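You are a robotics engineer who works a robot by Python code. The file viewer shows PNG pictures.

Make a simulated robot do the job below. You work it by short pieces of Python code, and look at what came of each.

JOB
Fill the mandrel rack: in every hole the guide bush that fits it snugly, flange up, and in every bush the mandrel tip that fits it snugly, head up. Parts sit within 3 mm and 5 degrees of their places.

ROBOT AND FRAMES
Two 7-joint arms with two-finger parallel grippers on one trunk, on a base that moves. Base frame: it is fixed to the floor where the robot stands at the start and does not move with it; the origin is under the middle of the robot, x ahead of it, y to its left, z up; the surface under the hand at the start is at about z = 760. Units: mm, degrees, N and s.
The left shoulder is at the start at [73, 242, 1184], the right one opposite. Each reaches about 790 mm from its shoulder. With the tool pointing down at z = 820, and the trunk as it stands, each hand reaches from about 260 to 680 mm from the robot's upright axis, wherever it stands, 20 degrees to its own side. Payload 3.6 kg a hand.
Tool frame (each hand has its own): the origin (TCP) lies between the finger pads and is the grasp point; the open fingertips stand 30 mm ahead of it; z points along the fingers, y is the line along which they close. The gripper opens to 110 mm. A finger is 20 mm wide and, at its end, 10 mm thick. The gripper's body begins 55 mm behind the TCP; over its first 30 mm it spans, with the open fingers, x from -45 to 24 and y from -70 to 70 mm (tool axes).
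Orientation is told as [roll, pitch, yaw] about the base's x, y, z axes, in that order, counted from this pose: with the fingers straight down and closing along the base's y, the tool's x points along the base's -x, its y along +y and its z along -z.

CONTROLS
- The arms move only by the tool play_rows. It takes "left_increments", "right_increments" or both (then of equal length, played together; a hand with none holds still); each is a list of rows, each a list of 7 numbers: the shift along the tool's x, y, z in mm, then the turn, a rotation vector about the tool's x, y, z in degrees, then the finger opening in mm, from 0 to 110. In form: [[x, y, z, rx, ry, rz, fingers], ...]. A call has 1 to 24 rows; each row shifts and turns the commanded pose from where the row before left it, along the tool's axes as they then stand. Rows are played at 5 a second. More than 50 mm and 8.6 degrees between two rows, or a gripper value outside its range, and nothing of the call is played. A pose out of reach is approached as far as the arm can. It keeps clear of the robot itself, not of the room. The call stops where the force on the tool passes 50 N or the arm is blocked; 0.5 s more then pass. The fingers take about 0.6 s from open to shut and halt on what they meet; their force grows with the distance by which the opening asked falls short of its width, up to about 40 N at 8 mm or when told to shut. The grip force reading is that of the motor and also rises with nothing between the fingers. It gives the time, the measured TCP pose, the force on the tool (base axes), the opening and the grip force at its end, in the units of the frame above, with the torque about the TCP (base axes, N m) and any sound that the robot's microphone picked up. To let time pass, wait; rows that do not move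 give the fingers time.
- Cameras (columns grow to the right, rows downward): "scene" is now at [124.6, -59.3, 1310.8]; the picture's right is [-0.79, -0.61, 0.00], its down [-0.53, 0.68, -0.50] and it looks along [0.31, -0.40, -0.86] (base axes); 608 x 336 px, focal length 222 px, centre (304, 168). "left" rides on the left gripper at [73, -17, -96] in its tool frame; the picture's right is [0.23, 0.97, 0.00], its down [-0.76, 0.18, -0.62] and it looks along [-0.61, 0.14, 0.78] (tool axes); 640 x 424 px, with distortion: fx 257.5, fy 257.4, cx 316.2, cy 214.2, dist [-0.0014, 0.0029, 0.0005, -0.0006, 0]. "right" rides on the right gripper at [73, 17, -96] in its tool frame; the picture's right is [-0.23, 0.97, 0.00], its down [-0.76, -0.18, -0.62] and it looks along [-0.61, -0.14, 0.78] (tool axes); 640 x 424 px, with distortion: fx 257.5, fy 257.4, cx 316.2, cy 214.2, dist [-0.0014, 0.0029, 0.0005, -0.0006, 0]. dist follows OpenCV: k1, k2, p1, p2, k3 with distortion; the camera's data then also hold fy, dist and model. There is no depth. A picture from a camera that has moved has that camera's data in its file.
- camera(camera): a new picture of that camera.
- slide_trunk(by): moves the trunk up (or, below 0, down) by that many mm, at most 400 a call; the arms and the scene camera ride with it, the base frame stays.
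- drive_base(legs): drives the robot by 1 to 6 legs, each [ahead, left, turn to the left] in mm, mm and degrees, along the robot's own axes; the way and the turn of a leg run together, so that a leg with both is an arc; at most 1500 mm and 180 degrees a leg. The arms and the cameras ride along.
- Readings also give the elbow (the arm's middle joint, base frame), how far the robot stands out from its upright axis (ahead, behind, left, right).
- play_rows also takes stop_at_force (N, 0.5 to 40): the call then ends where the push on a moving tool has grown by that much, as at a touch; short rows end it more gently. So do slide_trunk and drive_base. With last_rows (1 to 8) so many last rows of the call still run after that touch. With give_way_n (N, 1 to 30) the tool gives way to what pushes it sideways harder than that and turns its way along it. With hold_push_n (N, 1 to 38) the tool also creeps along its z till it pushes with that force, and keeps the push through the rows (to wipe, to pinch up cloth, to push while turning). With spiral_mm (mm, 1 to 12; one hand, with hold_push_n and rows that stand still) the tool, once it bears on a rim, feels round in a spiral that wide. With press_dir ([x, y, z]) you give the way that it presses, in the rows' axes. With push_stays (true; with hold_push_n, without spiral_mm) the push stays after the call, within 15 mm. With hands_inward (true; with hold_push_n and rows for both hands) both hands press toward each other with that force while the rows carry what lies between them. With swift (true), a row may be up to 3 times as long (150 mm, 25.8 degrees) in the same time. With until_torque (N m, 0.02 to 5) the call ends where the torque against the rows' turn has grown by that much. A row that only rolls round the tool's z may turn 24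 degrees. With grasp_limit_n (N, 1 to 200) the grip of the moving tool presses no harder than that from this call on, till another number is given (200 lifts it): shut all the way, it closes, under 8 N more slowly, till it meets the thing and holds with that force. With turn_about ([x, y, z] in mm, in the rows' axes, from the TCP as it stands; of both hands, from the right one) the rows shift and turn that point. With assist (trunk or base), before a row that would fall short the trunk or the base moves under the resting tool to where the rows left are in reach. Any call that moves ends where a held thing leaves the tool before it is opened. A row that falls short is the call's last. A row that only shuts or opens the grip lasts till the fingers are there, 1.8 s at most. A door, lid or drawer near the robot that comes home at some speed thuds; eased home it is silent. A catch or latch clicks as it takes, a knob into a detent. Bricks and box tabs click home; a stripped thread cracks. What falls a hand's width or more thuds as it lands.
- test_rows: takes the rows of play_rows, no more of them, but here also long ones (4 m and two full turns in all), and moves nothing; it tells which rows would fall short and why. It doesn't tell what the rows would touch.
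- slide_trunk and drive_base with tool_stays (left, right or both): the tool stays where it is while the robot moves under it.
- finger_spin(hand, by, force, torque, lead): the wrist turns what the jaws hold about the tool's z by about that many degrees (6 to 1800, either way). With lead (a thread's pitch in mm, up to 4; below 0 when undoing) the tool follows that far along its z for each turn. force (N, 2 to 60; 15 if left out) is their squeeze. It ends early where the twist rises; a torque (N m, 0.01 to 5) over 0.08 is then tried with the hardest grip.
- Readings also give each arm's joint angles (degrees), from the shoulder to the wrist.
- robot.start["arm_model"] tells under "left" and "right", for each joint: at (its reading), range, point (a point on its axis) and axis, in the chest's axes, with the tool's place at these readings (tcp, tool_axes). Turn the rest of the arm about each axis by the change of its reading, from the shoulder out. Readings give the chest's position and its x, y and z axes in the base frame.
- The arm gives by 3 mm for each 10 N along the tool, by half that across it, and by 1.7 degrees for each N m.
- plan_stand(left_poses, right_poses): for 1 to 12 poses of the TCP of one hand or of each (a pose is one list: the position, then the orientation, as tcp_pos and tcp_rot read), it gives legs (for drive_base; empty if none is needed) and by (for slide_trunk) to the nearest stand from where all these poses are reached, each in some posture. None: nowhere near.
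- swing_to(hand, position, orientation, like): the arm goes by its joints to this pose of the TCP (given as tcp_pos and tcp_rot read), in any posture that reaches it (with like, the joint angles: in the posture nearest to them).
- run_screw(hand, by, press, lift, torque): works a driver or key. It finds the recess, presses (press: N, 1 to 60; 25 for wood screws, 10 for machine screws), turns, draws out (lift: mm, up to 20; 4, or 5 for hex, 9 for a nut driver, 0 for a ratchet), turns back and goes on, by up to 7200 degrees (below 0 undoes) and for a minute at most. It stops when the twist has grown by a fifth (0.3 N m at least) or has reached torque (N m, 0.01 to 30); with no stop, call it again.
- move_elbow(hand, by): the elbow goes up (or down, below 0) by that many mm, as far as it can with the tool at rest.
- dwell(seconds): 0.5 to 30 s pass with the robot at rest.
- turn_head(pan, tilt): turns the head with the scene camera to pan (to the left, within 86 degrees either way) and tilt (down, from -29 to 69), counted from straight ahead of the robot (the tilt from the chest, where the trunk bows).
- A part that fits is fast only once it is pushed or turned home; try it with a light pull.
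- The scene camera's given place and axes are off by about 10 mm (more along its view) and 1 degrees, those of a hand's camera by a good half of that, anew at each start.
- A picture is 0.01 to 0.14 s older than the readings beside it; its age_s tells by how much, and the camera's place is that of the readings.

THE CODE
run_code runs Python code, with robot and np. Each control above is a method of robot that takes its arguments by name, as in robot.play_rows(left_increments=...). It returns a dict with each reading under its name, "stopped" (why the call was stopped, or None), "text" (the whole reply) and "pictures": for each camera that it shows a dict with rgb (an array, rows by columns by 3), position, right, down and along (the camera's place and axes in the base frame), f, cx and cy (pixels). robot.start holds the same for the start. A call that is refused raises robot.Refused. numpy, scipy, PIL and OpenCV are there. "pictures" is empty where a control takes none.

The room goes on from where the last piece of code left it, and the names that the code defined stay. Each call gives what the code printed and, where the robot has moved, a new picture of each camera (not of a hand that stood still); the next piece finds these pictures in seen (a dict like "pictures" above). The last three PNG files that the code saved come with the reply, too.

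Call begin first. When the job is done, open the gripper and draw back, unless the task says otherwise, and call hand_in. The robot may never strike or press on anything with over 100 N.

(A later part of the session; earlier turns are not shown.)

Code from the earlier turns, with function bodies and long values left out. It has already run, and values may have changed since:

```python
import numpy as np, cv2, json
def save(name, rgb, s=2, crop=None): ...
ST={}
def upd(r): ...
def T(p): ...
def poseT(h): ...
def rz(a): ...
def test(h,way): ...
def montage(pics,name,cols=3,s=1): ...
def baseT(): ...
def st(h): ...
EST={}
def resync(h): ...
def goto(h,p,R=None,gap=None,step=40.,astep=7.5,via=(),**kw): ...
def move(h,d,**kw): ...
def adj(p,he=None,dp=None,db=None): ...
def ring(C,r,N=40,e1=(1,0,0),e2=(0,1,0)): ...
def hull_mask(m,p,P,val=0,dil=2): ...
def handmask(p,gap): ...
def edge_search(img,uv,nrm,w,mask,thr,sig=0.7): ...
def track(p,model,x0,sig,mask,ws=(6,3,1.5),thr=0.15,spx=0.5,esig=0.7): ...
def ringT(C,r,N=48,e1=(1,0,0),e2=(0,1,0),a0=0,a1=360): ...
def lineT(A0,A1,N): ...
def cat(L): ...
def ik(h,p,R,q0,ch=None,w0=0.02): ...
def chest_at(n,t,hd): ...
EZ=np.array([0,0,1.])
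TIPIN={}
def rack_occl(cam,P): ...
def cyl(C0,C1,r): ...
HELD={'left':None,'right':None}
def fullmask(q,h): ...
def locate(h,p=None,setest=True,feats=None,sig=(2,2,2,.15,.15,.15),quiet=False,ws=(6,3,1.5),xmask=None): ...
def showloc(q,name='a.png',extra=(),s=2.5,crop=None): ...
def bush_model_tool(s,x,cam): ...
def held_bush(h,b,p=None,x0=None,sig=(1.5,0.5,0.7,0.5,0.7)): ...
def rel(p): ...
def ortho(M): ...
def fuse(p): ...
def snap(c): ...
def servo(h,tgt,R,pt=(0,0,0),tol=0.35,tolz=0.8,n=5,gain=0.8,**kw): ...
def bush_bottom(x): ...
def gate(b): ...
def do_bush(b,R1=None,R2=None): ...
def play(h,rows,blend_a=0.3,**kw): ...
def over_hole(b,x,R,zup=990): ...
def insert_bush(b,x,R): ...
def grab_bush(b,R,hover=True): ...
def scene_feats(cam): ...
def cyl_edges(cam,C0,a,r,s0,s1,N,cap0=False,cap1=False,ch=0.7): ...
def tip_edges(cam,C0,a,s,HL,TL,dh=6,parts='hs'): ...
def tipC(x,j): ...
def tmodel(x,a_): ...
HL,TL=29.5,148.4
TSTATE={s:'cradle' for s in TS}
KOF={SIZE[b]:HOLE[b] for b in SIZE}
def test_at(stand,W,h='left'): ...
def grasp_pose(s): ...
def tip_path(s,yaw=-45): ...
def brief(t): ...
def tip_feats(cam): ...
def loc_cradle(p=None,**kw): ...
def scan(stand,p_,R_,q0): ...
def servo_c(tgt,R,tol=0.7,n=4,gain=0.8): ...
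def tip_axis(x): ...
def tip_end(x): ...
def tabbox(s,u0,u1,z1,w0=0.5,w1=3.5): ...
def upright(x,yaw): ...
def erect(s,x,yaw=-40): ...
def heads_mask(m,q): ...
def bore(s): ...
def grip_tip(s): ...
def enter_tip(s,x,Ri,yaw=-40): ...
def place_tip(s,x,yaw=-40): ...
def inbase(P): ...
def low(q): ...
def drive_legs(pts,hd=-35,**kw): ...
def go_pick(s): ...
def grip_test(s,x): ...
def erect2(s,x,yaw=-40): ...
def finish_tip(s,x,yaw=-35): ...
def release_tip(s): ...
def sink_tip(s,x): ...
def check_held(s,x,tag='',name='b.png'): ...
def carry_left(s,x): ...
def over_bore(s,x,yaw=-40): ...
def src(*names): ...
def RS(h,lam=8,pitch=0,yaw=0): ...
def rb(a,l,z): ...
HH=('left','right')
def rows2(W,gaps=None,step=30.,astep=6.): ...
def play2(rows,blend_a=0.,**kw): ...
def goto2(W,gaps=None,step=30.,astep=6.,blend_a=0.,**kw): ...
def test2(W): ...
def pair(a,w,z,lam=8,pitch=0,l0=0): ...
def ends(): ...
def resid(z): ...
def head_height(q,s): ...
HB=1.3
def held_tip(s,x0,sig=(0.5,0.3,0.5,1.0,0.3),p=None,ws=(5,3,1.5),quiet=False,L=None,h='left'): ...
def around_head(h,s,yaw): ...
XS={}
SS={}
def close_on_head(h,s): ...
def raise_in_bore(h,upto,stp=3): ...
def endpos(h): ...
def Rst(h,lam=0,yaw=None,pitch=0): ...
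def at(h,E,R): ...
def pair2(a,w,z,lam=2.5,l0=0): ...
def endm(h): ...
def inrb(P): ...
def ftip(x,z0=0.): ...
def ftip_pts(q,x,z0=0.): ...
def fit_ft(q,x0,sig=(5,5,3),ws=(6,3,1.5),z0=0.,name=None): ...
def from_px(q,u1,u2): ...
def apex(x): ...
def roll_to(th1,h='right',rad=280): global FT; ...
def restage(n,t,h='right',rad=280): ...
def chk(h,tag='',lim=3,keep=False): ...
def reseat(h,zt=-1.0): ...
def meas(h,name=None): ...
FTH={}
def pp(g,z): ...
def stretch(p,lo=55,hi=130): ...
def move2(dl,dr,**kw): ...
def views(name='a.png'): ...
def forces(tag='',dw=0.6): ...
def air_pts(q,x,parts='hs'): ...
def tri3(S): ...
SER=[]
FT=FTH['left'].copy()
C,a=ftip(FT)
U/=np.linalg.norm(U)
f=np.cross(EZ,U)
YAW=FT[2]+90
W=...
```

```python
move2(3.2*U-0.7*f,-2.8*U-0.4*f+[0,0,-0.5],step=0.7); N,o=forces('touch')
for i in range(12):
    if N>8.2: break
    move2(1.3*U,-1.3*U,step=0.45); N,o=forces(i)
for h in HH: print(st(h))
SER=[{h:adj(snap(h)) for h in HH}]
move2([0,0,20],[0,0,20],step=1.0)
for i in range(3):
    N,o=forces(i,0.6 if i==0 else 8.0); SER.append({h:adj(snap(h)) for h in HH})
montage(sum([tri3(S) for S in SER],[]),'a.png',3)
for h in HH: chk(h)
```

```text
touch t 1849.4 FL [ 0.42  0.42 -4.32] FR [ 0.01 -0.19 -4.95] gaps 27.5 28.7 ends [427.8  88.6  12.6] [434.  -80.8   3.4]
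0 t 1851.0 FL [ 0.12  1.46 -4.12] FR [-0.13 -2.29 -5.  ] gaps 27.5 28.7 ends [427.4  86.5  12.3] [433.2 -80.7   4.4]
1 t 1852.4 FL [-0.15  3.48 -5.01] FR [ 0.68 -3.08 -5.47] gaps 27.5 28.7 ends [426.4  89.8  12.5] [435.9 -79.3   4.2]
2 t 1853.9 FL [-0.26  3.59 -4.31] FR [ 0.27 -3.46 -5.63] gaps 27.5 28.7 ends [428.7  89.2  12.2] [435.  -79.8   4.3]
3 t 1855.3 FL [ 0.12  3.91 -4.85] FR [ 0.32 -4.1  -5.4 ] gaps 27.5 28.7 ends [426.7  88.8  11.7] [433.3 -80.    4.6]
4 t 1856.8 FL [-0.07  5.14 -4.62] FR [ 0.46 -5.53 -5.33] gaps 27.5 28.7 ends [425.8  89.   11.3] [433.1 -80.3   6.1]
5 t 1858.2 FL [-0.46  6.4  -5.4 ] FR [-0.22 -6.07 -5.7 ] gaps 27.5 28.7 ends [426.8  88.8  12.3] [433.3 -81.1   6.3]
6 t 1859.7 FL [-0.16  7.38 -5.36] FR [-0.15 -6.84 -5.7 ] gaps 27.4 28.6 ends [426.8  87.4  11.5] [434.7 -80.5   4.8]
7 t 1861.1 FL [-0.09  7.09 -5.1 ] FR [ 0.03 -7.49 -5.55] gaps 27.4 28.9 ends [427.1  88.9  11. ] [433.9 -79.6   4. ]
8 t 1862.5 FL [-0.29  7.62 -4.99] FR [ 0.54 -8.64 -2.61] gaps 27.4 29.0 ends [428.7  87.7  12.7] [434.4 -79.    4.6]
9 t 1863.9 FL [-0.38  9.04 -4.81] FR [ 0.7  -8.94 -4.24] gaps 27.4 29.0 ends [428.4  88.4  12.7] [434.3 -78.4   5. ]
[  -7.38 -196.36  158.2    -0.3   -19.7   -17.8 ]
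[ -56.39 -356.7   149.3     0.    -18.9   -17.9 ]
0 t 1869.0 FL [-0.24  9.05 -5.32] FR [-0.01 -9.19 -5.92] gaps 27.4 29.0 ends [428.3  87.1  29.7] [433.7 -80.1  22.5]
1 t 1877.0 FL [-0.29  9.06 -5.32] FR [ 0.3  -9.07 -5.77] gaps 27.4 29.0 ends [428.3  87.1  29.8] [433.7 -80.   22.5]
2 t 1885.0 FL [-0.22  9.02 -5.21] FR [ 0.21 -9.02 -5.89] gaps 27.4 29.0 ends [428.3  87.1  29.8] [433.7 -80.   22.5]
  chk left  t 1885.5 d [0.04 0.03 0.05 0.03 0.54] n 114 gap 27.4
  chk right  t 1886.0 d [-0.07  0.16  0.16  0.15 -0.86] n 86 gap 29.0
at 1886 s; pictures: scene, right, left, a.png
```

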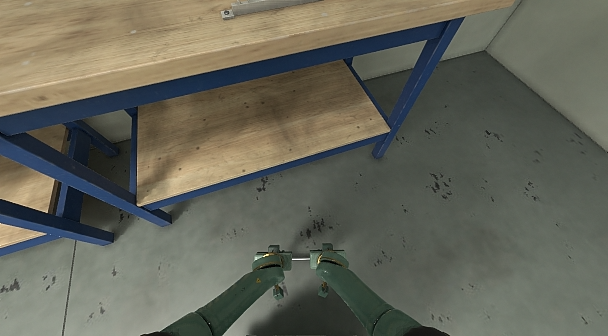

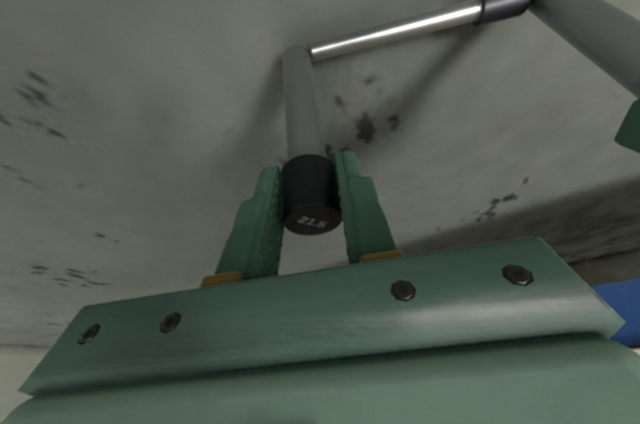

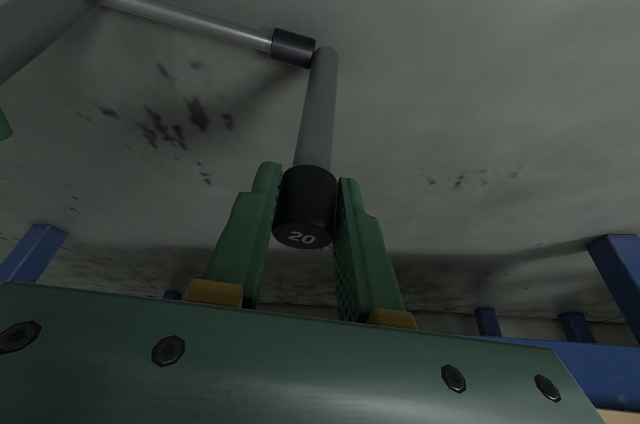

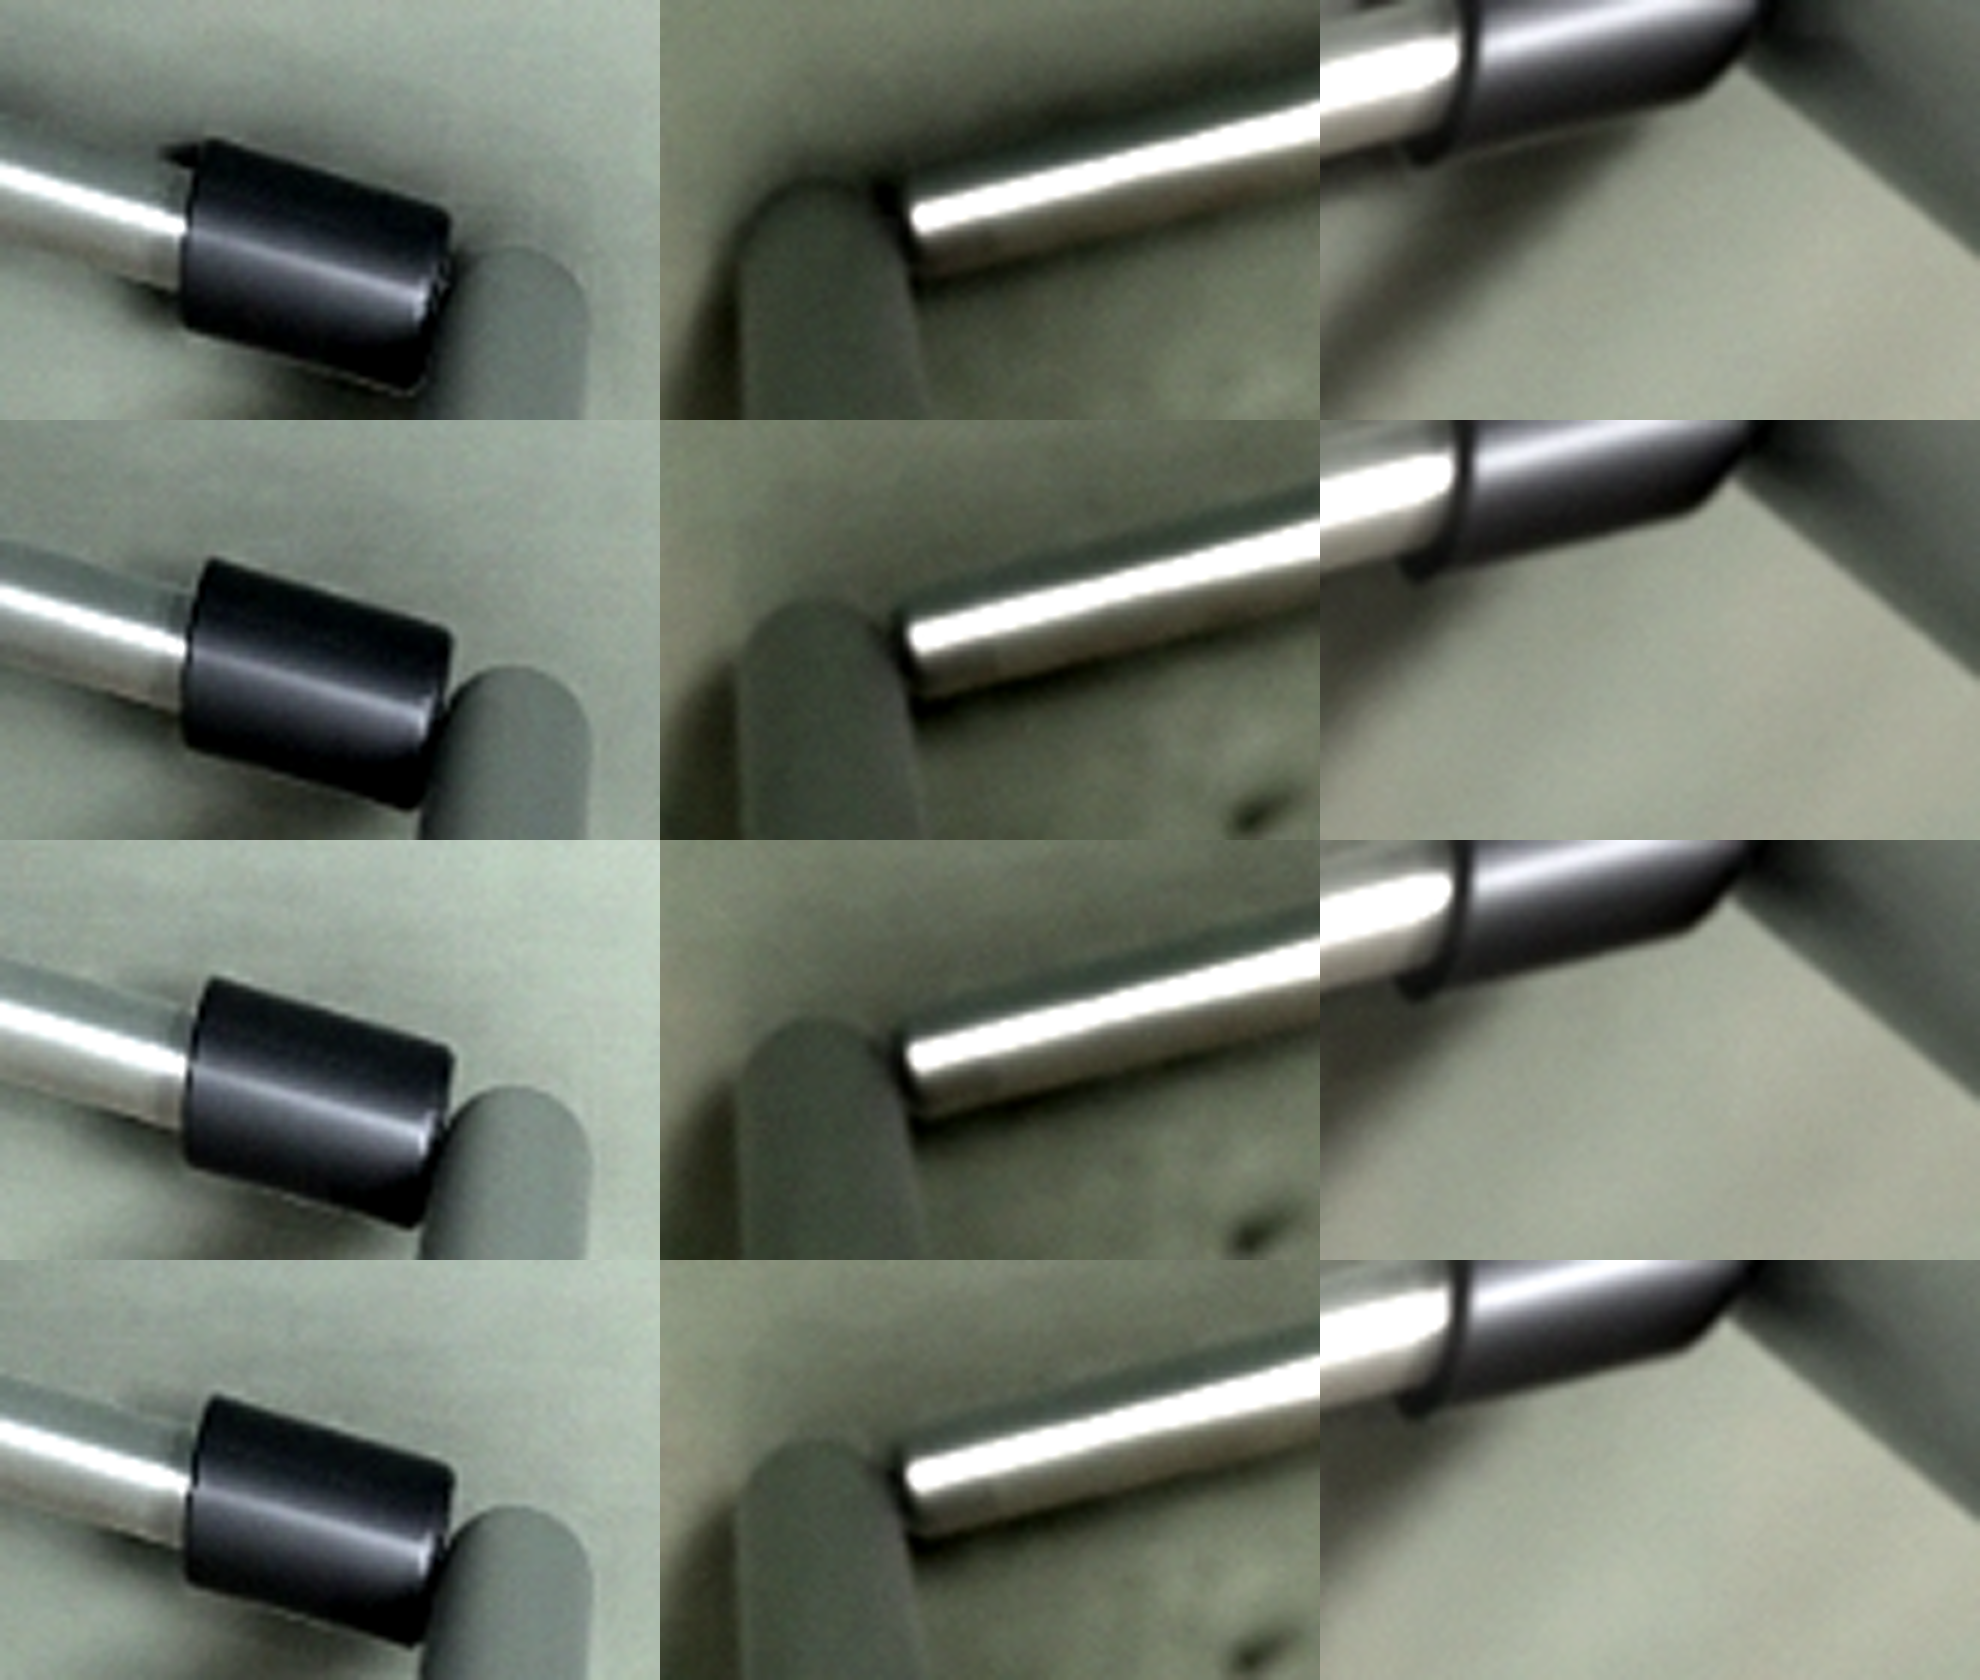

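```python
def headpix(q):
    g=q['rgb'][15:80,255:325].astype(float).mean(2); 
    from scipy import ndimage as ni
    bg=np.median(g[:8,45:]); w=np.clip((0.72*bg-g)/(0.2*bg),0,1)
    lab,n=ni.label(w>0.3); 
    if n==0: return np.zeros(2)
    k=np.argmax(ni.sum(w,lab,range(1,n+1)))+1; w=w*(lab==k); cy,cx=ni.center_of_mass(w); return np.array([cx+255,cy+15])
def tmatch(ref,cur,box_):
    x0,y0,x1,y1=box_; a=np.sqrt(ref['rgb'].astype(np.float32).mean(2)); b=np.sqrt(cur['rgb'].astype(np.float32).mean(2))
    s=4; Tm=cv2.resize(a[y0:y1,x0:x1],None,fx=s,fy=s,interpolation=cv2.INTER_CUBIC); I=cv2.resize(b[y0-12:y1+12,x0-12:x1+12],None,fx=s,fy=s,interpolation=cv2.INTER_CUBIC)
    r=cv2.matchTemplate(I,Tm,cv2.TM_CCOEFF_NORMED); _,mx,_,(i,j)=cv2.minMaxLoc(r)
    def sub(v,k): return 0 if k in(0,len(v)-1) else 0.5*(v[k-1]-v[k+1])/(v[k-1]-2*v[k]+v[k+1])
    return np.array([(i+sub(r[j],i))/s-12,(j+sub(r[:,i],j))/s-12,mx])
BL=(266,24,308,70); BR=(308,38,345,64); REF=SER[1]
for S in SER: print(tmatch(REF['left'],S['left'],BL),tmatch(REF['right'],S['right'],BR))
HIST=[]
def hold(tag,dw=0.5):
    N,o=forces(tag,dw); S={h:adj(snap(h)) for h in HH}; HIST.append(S)
    a,b=tmatch(REF['left'],S['left'],BL),tmatch(REF['right'],S['right'],BR); print('    head px',a,'shank px',b)
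    return N
n0,t0,hd=baseT(); r=upd(robot.drive_base(legs=[[-60.,0.,0.]])); print(r['stopped']); hold('drive')
r=upd(robot.slide_trunk(by=15)); print(r['stopped']); hold('trunk')
montage(sum([tri3(S) for S in HIST],[]),'a.png',3)
```

```text
[-0.3  -0.17  0.95] [0.42 0.04 0.98]
[ 0. -0.  1.] [ 0. -0.  1.]
[ 0.25 -0.28  1.  ] [-0.27 -0.07  1.  ]
[ 0.5  -0.56  0.99] [-0.23 -0.21  1.  ]
None
drive t 1887.5 FL [-0.22  9.18 -4.94] FR [ 0.49 -8.82 -5.39] gaps 27.4 29.0 ends [425.9  88.7  28.7] [433.6 -77.6  22.6]
    head px [ 0.47 -0.69  0.99] shank px [-0.28 -0.21  1.  ]
None
trunk t 1888.9 FL [-0.12  8.57 -4.81] FR [ 0.11 -8.58 -5.86] gaps 27.4 29.0 ends [426.1  89.6  45.2] [436.2 -77.6  37.9]
    head px [ 0.43 -0.48  0.97] shank px [-0.3  -0.47  0.99]
at 1889 s; pictures: scene, right, left, a.png
```

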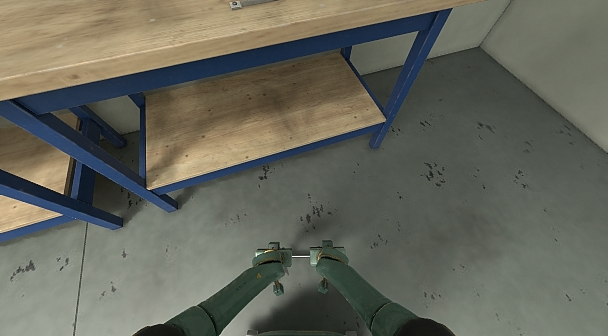

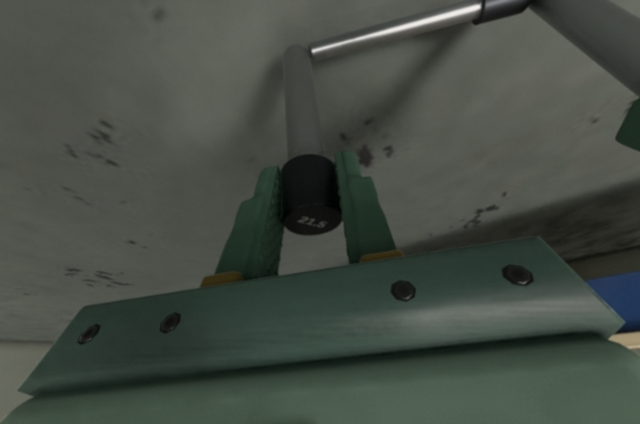

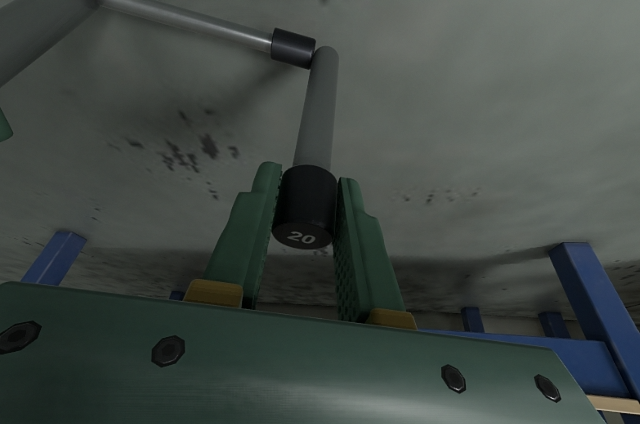

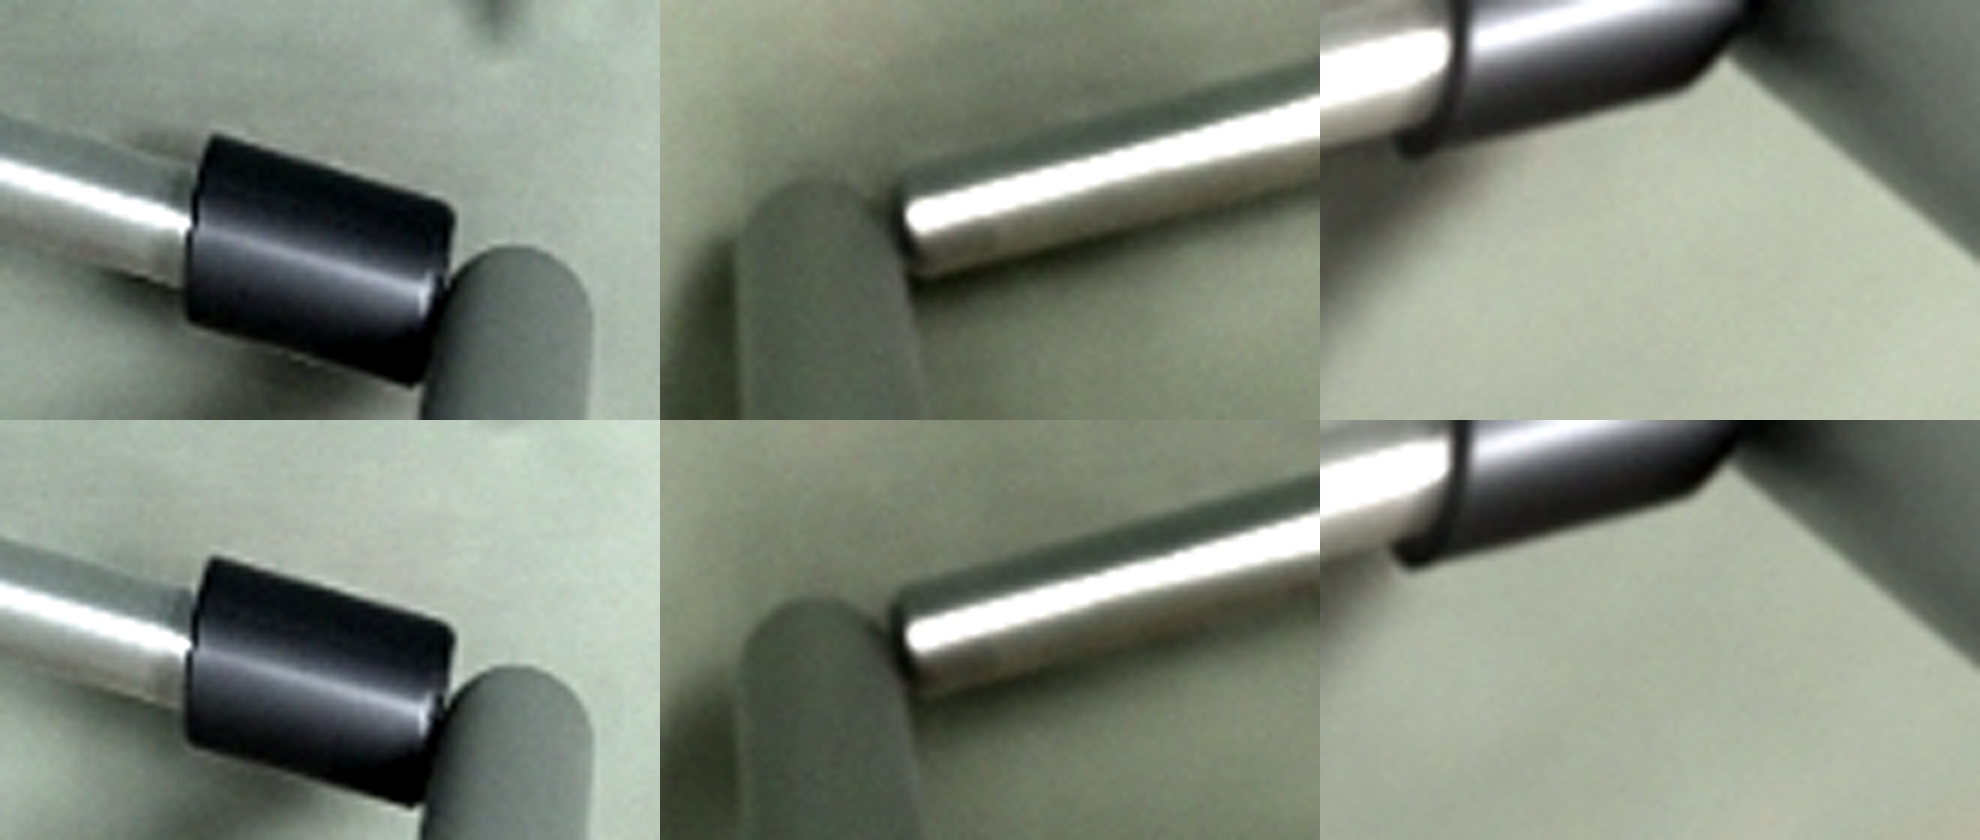

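```python
def okhold(tag):
    N=hold(tag); S=HIST[-1]; a,b=tmatch(REF['left'],S['left'],BL),tmatch(REF['right'],S['right'],BR)
    assert N>5, 'squeeze lost'
    if N<8.0:
        l=rz(baseT()[2])@np.array([0,1.,0]); k=min((8.9-N)*1.2,2.5); move2(-k*l,k*l,step=0.6); print('    tightened',k)
    return N
def carry_est(fn):
    """run a trunk/base move, carrying the commanded offsets along"""
    before={h:poseT(h) for h in HH}; hd0=baseT()[2]; r=upd(fn()); D=rz(baseT()[2]-hd0)
    for h in HH: EST[h]=(poseT(h)[0]+D@(EST[h][0]-before[h][0]),D@EST[h][1])
    if r['stopped']: print(r['text']); raise RuntimeError('stopped')
    for l in r['text'].split('\n'):
        if 'heard' in l or 'short' in l: print(l)
    return r
for h in HH: EST[h]=(poseT(h)[0],EST[h][1])
HIST=[]
move2([0,0,150],[0,0,150],step=7); okhold('arms up')
carry_est(lambda:robot.slide_trunk(by=285)); okhold('trunk 0')
carry_est(lambda:robot.slide_trunk(by=340)); okhold('trunk up')
montage(sum([tri3(S) for S in HIST],[]),'a.png',3); print(ST['left_joint angles'],ST['stands out'])
```

```text
arms up t 1894.2 FL [ 0.1   9.44 -5.32] FR [ 0.36 -9.1  -5.97] gaps 27.4 29.0 ends [427.1  89.2 193.5] [433.1 -77.6 185.2]
    head px [ 1.07 -1.08  0.78] shank px [-0.18 -0.15  0.91]
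trunk 0 t 1898.7 FL [-0.78  9.32 -4.86] FR [ 0.16 -8.94 -6.2 ] gaps 27.4 29.0 ends [425.7  87.9 479.1] [434.1 -78.4 470.5]
    head px [ 1.05 -1.18  0.82] shank px [-0.45 -0.95  0.65]
trunk up t 1903.8 FL [-0.29  9.74 -4.82] FR [ 0.12 -9.64 -5.71] gaps 27.4 29.0 ends [426.1  88.7 818.4] [435.2 -77.6 810.3]
    head px [ 1.24 -1.43  0.81] shank px [-0.63 -1.47  0.82]
[14.8, 1.0, -35.4, 66.2, 17.5, -72.3, 57.9] [455.0, 323.0, 307.0, 301.0]
at 1904 s; pictures: scene, right, left, a.png
```

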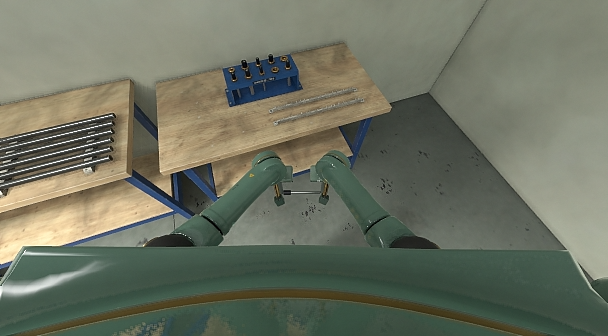

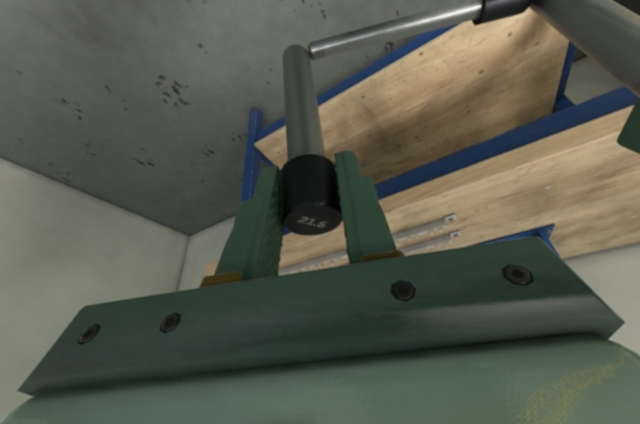

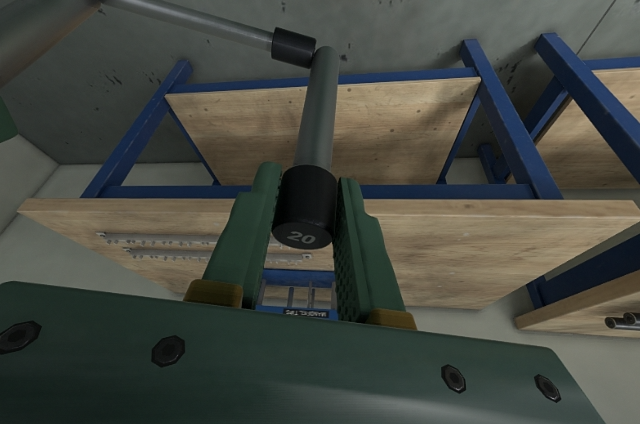

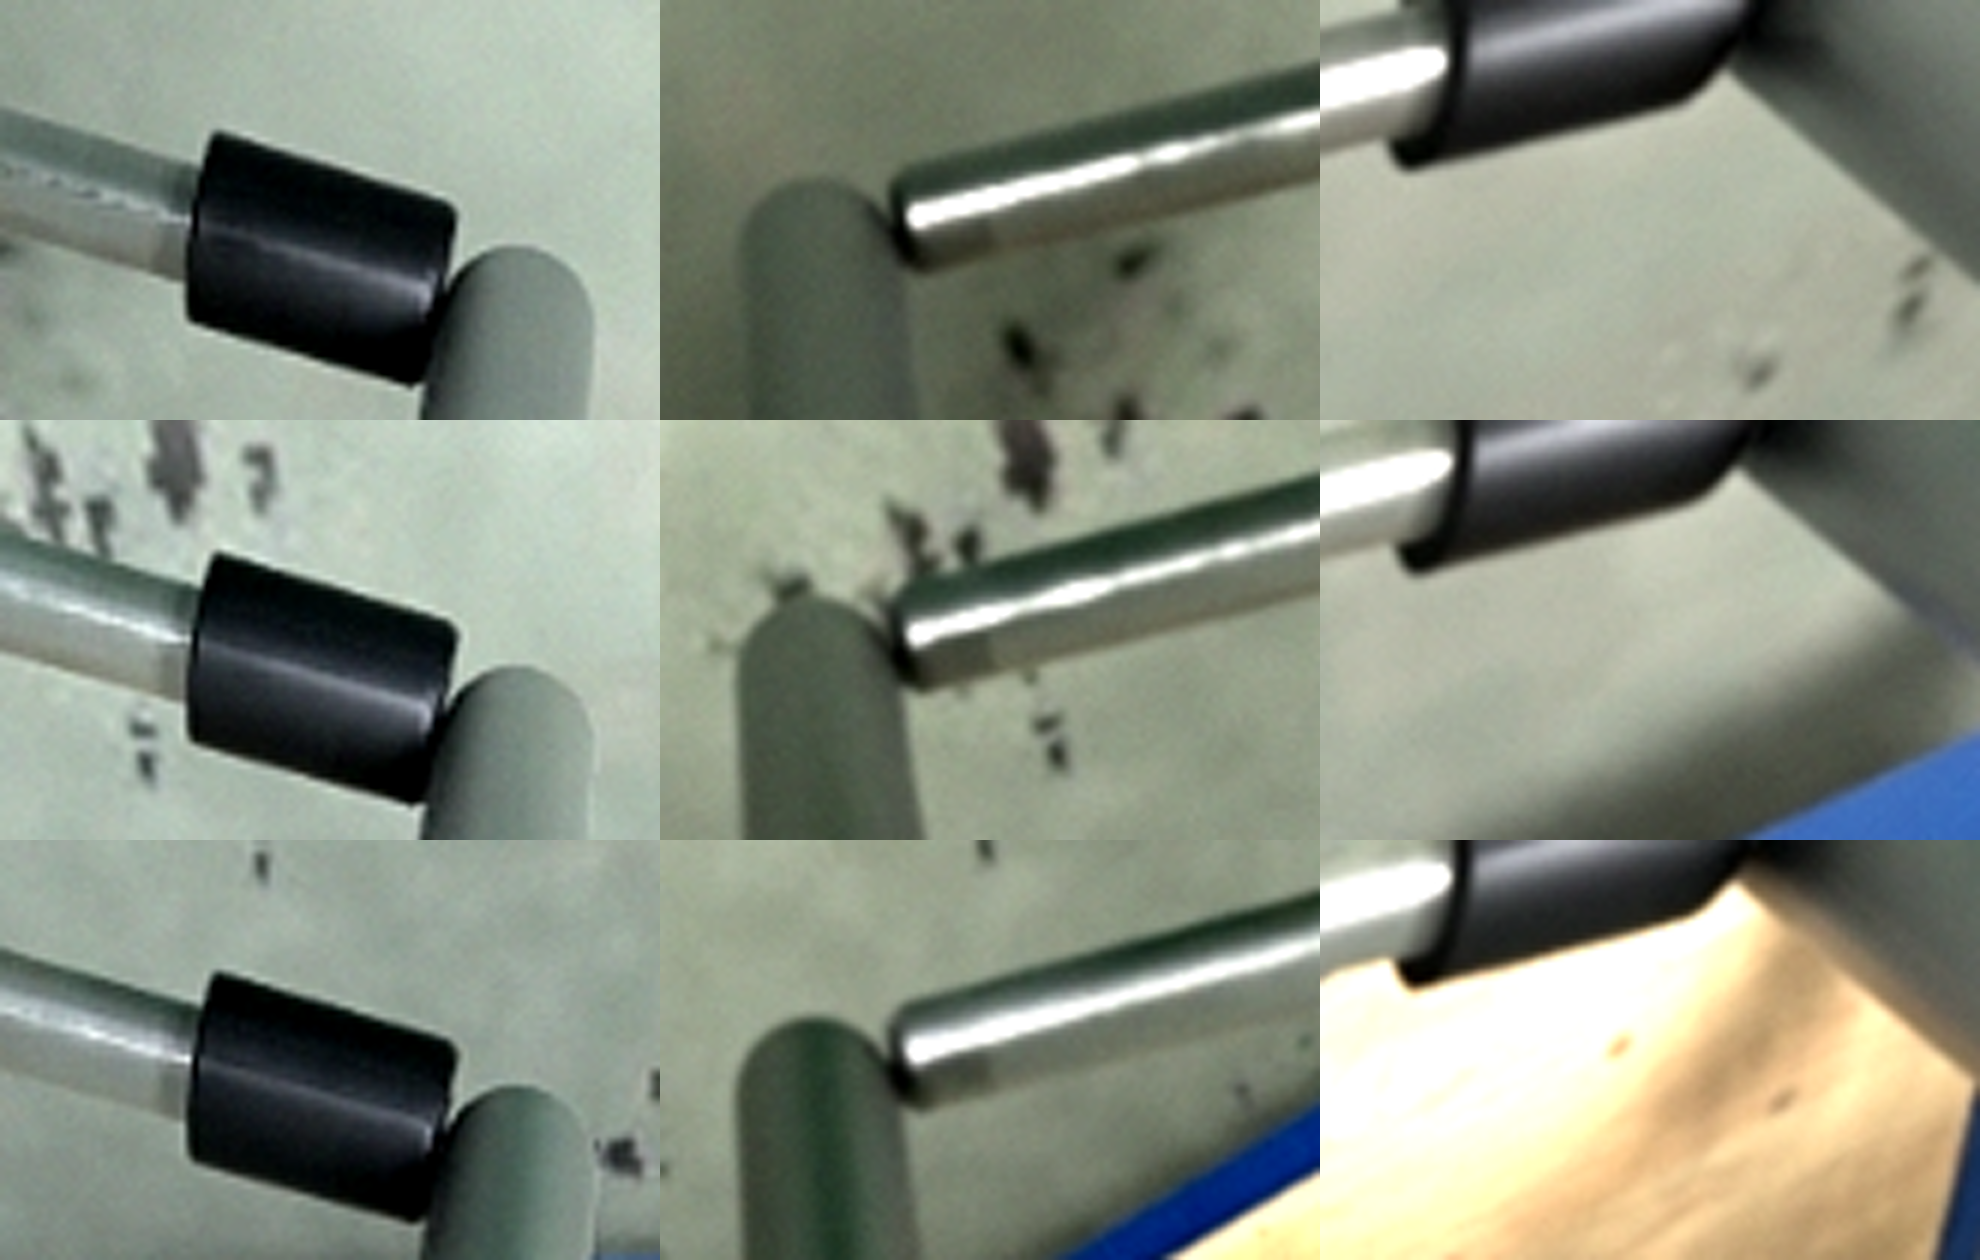

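```python
n0,t0,hd=baseT(); d=rz(-hd)@np.array([-45-n0,-90-t0,0]); d2=np.array([-45-n0,-90-t0,0])
carry_est(lambda:robot.drive_base(legs=[[0.,0.,float(-hd)],[float(d2[0]),float(d2[1]),0.]])); print(baseT())
N=hold('over table'); assert N>4
zl,zr=endm('left')[2],endm('right')[2]; print(endm('left'),endm('right'))
move2([0,0,759+12+8-zl],[0,0,759+4.5+8-zr],step=4)
move2([0,0,-7],[0,0,-7],step=1); N=hold('down')
l=rz(baseT()[2])@np.array([0,1.,0])
move2(13*l,-13*l,step=0.8); hold('open')
move2(8*l,-8*l,step=1.5); move2([0,0,40],[0,0,40],step=4)
montage(sum([tri3(S) for S in HIST[-3:]],[]),'a.png',3,0.7)
```

```text
(np.float64(-42.59784697044946), np.float64(-80.62849020961616), 1.1000000000000014)
over table t 1917.2 FL [-0.65  9.45 -4.56] FR [-0.16 -9.48 -6.3 ] gaps 27.8 29.0 ends [430.1  87.4 820.3] [439.  -80.3 809.6]
    head px [ 1.68 -2.04  0.75] shank px [11.19 -5.01  0.85]
[385.51  15.06 820.35] [ 397.65 -152.46  809.62]
down t 1921.9 FL [-0.33  9.49 -1.65] FR [-0.39 -9.1  -2.23] gaps 27.8 29.0 ends [430.5  86.4 773.2] [439.2 -79.6 767.6]
    head px [ 1.18 -1.39  0.88] shank px [-1.2  -2.34  0.95]
open t 1926.2 FL [ 0.    0.13 -4.46] FR [ 0.02  0.02 -4.86] gaps 27.4 29.0 ends [431.1  88.3 771.9] [439.9 -80.9 766.5]
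    head px [-1.25 -3.21  0.87] shank px [ 0.77 -3.66  0.9 ]
at 1930 s; pictures: scene, right, left, a.png
```

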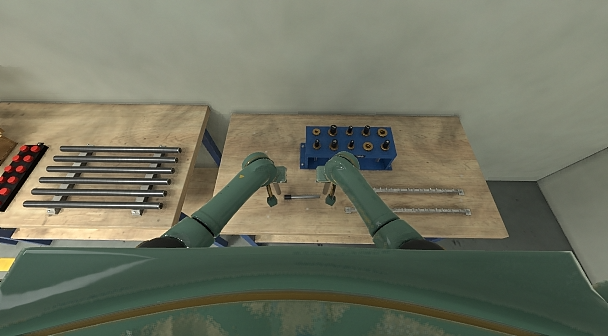

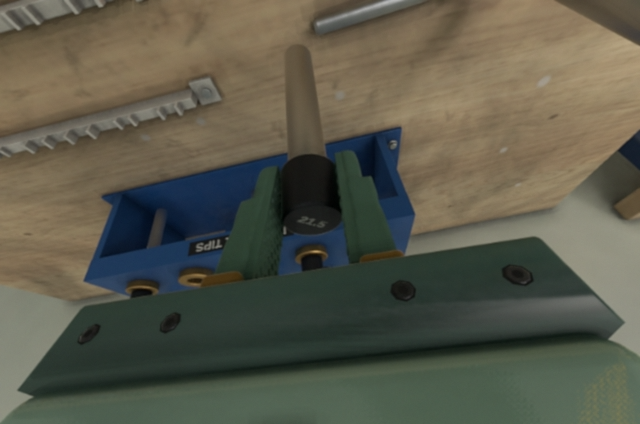

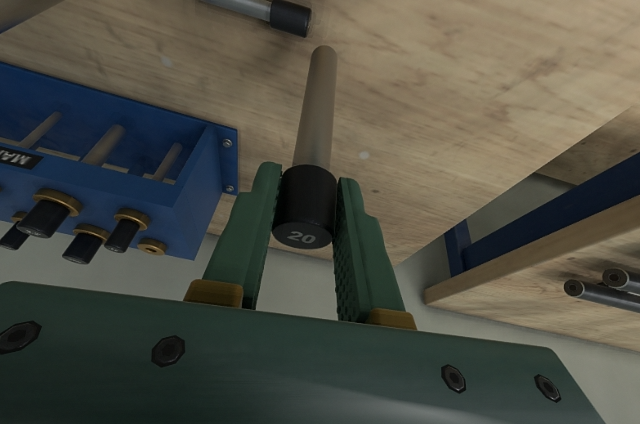

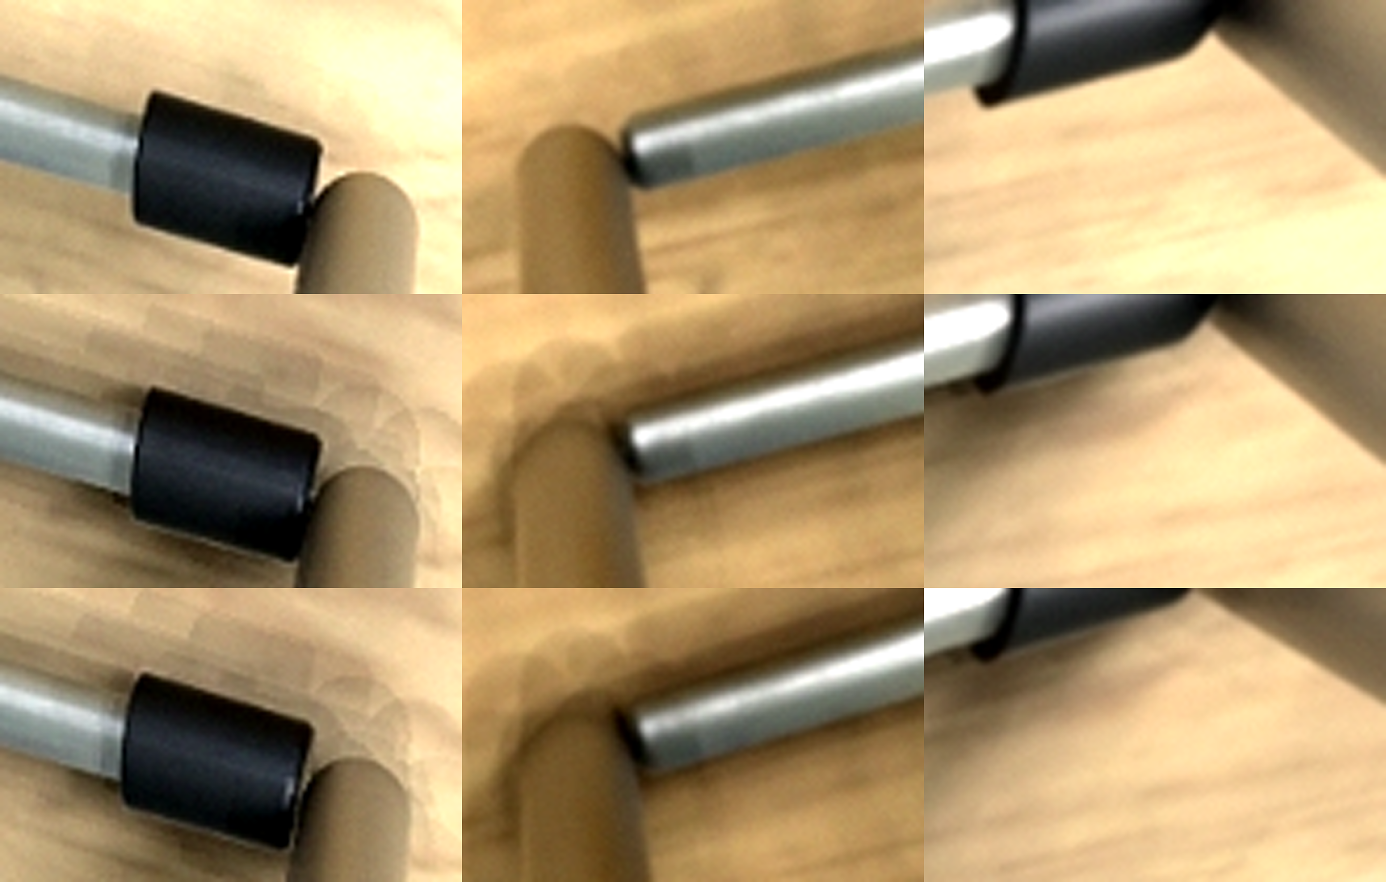

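```python
TSTATE[12.5]='table'
for h in HH: resync(h)
W=pair2(450,190,965,0); t=test2(W); assert 'every' in t,t
goto2(W,step=10,blend_a=0.3)
r=upd(robot.slide_trunk(by=-340,tool_stays='both')); print(r['stopped'],ST['trunk travel left (down, up)'])
for h in HH:
    resync(h); x,im,info=held_tip(SS[h],XS[h],sig=(1,0.3,1.5,1.5,0.8),h=h); XS[h]=x; print(endpos(h),ST[h+'_joint angles'])
drive_legs([(-80,-80)],20)
def over_bore2(h,yaw):
    s=SS[h]; x=XS[h]; Ri=upright(x,yaw); et=tip_end(x); Bo=bore(s)
    W=[(np.array([*Bo[:2],960])-Ri@et,Ri),(Bo+[0,0,25]-Ri@et,Ri)]
    t=test(h,W+[(Bo+[0,0,HL-TL]-Ri@et,Ri)]); assert 'every' in t,t
    goto(h,*W[0],step=18); goto(h,*W[1],step=10); chk(h,'over',keep=True)
    x,im,info=held_tip(s,XS[h],sig=(0.5,0.3,0.5,1.0,0.3),h=h); assert info['n']>60; XS[h]=x
    Ri=upright(x,yaw)
    q,e=servo(h,Bo+[0,0,25],Ri,tip_end(x),tol=1.0,tolz=2,n=2,xmask=heads_mask)
    save('b.png',im,0.6); showloc(q,s=2)
over_bore2('right',20)
```

```text
None [-591.0, 172.0]
held left 20 [-5.49 -0.12 -1.16 19.83  0.21] end [ 44.85   0.41 138.44] n 109 118 rms 0.39 gap 27.4
[402.66 117.35 966.35] [14.3, 8.6, -17.1, 106.8, 48.5, -122.1, 61.1]
held right 21.5 [-6.03  0.11 -2.16 19.09 -0.32] end [ 42.51  -0.73 138.07] n 108 112 rms 0.39 gap 29.0
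[ 408.91 -262.6   965.1 ] [11.9, -6.0, -5.0, 106.4, 36.1, -123.6, 45.9]
base [-79.54 -78.62  20.6 ]
Traceback (most recent call last):
  File "code140", line 18, in <module>
    over_bore2('right',20)
    ~~~~~~~~~~^^^^^^^^^^^^
  File "code140", line 12, in over_bore2
    t=test(h,W+[(Bo+[0,0,HL-TL]-Ri@et,Ri)]); assert 'every' in t,t
                                                    ^^^^^^^^^^^^
AssertionError: right hand would fall short: row 2, 3 (row 2: the arm is stretched; short by 8.0 mm and 0.0 degrees; the last pose is in reach with the trunk moved by -250.0 mm; with assist the robot looks for a place from which the rows are in reach)
at 1940 s; pictures: scene, right, left
```

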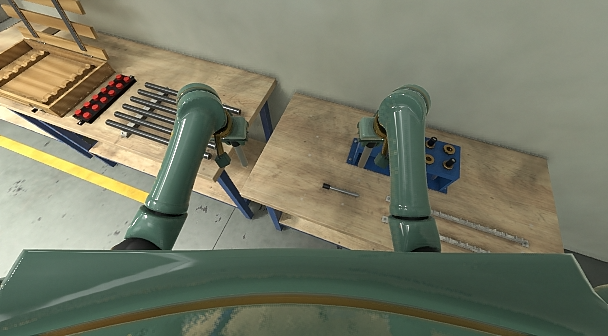

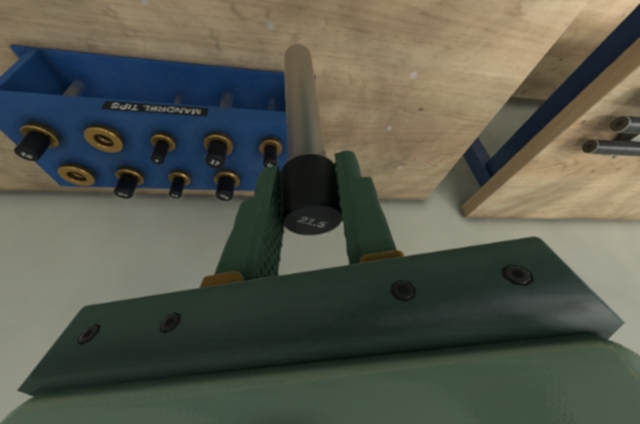

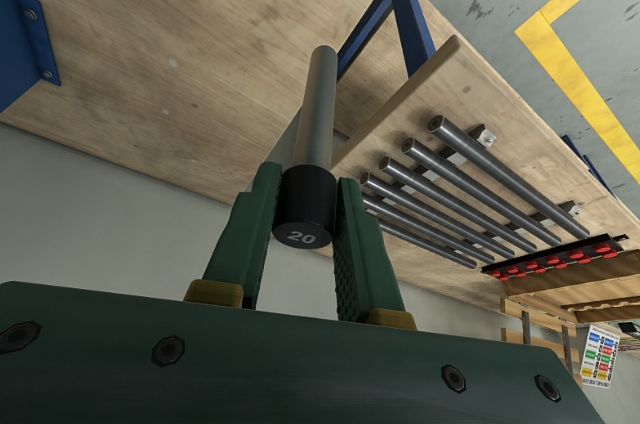

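```python
for k in range(3):
    for h in HH:
        r=upd(robot.move_elbow(hand=h,by=150)); print(h,r['stopped'],ST[h+'_joint angles'],T(ST[h+'_elbow']).round())
    dn=ST['trunk travel left (down, up)'][0]+300
    r=upd(robot.slide_trunk(by=max(dn,-160),tool_stays='both')); print(r['stopped'],ST['trunk travel left (down, up)'])
    for h in HH: resync(h); chk(h,'trunk'); print(endpos(h),ST[h+'_joint angles'])
    if abs(ST['trunk travel left (down, up)'][0]+300)<8: break
```

```text
left None [53.1, 42.5, -78.0, 106.8, 68.7, -90.6, 92.8] [ -18.  399. 1333.]
right None [51.7, 41.8, -75.7, 106.5, 70.0, -92.8, 92.2] [ 282. -406. 1328.]
None [-431.0, 332.0]
  chk left trunk t 1946.7 d [ 0.1  -0.1  -0.28 -0.08  0.07] n 115 gap 27.4
[275.05 254.65 965.65] [75.2, 47.4, -74.1, 122.1, 98.9, -112.6, 107.4]
  chk right trunk t 1947.2 d [-0.4  -0.01  0.12  0.09 -0.15] n 99 gap 29.0
[ 407.85 -101.51  966.6 ] [74.1, 46.7, -72.6, 121.5, 100.4, -114.5, 107.7]
left None [116.7, 42.5, -123.6, 122.0, 95.2, -73.7, 103.0] [  27.  422. 1402.]
right None [114.6, 42.6, -121.9, 121.1, 96.2, -75.1, 102.4] [ 335. -390. 1396.]
None [-304.0, 459.0]
  chk left trunk t 1953.6 d [ 0.09 -0.1  -0.27 -0.09  0.07] n 116 gap 27.4
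[275.01 253.4  965.45] [140.3, 45.8, -117.5, 125.6, 121.3, -86.0, 100.1]
  chk right trunk t 1954.1 d [-0.43  0.    0.13  0.09 -0.15] n 98 gap 29.0
[ 406.52 -102.48  965.7 ] [138.3, 46.0, -115.3, 125.0, 122.5, -88.1, 100.5]
at 1954 s; pictures: scene
```

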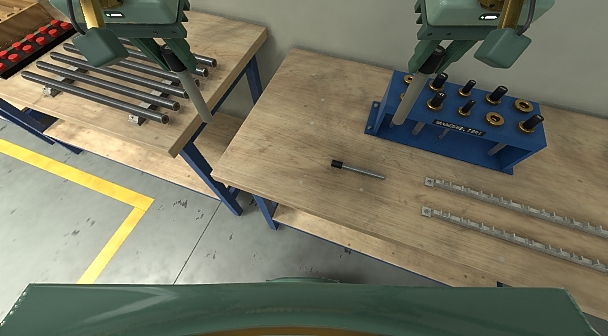

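```python
def enter2(h,yaw):
    s=SS[h]; x=XS[h]; Bo=bore(s); et=tip_end(x); Ri=upright(x,yaw)
    goto(h,Bo+[0,0,5]-Ri@et,Ri,step=5,blend_a=0)
    for attempt in range(3):
        q,e=servo(h,Bo+[0,0,4],Ri,et,tol=0.35,tolz=1.2,n=6,xmask=heads_mask)
        assert abs(ST[h+'_finger_gap']-(s+7.2))<0.9
        r=move(h,[0,0,-12],step=1.5,stop_at_force=4)
        q=locate(h,quiet=True,xmask=heads_mask); d=q['tcp']+q['R']@et-Bo; print('end rel bore',d,'F',ST[h+'_ft_force'])
        if d[2]<-4.5: return q
        move(h,[0,0,9-d[2]],step=4)
        x,im,info=held_tip(s,x,sig=(0.7,0.3,1.0,1.5,0.3),h=h); XS[h]=x; et=tip_end(x); Ri=upright(x,yaw)
        goto(h,Bo+[0,0,5]-Ri@et,Ri,step=5,blend_a=0)
    raise RuntimeError('not in')
def finger_low(x):
    a=tip_axis(x); return (10*a[0]+30*a[2])-(np.array(x[:3])@a+HL)   # how far the finger corner stands beyond the head's underside
def sink2(h):
    s=SS[h]; x=XS[h]; Bo=bore(s); hp=np.array(x[:3])+HL*tip_axis(x); hit=False; z1=max(HB,finger_low(x)+1.0); print('stop at',z1)
    for i in range(10):
        q=locate(h,quiet=True,xmask=heads_mask); d=q['tcp']+q['R']@hp-Bo; dd=d[2]-z1
        print('  head underside rel bore',d,'F',ST[h+'_ft_force'],'n',q['info']['n'])
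        if dd<1.0 or (dd<2.2 and hit): return True
        dz=min(dd,28) if dd>32 else (dd-4 if dd>8 else dd)
        r=move(h,[-0.5*d[0],-0.5*d[1],-dz],step=4 if dz>8 else 1.5,stop_at_force=8 if dz>8 else 5); hit=bool(r['stopped'])
    return False
def release2(h):
    s=SS[h]
    play(h,[[0,0,0,0,0,0,0]]*4,blend_a=0,grasp_limit_n=1); print('eased',ST[h+'_grip_force'],ST[h+'_ft_force'])
    play(h,[[0,0,0,0,0,0,s+7+12]],blend_a=0,grasp_limit_n=200); HELD[h]=None; TSTATE[s]='rack'; TIPIN[KOF[s]]=s
    r=move(h,[0,0,40],step=5,stop_at_force=6); assert not r['stopped']
    move(h,[0,0,30],step=15)
    q=locate(h,xmask=heads_mask); Bo=bore(s)
    print('head top vs nominal',{s_:head_height(q,s_) for s_ in TIPIN.values()})
    showloc(q,extra=[ring(Bo+(HL+HB)*EZ,(s+7)/2)],s=2)
over_bore2('right',20); q=enter2('right',20); showloc(q,s=2)
```

```text
chk right over t 1962.2 d [-0.58  0.01  0.24  0.25  0.09] n 109 gap 29.0
held right 21.5 [-6.63  0.1  -1.9  19.35 -0.23] end [ 42.53  -0.5  138.12] n 110 115 rms 0.37 gap 29.0
  servo 0 e [ 1.   -1.59 -0.53] ang [ 0.02 -0.23  0.03] n 217 rms 0.39
  servo 1 e [-0.11  0.44 -1.06] ang [ 0.03 -0.19  0.04] n 218 rms 0.38
  servo 0 e [-0.13  0.95  0.28] ang [ 0.02 -0.14  0.02] n 204 rms 0.4
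  servo 1 e [ 0.78 -0.05  0.45] ang [ 0.01 -0.18  0.04] n 209 rms 0.39
  servo 2 e [-0.88  0.67 -0.08] ang [ 0.02 -0.15  0.01] n 202 rms 0.4
  servo 3 e [0.15 0.43 0.36] ang [ 0.03 -0.18  0.04] n 203 rms 0.4
  servo 4 e [0.14 0.33 0.36] ang [ 0.03 -0.19  0.03] n 201 rms 0.39
  servo 5 e [-0.97 -0.5  -0.13] ang [ 0.03 -0.15  0.01] n 199 rms 0.42
  servo 6 e [-0.34  0.21  0.51] ang [ 0.01 -0.2   0.02] n 199 rms 0.41
end rel bore [ 0.05  0.28 -7.68] F [-0.3, 0.1, -4.6]
at 1975 s; pictures: scene, right, b.png, a.png
```

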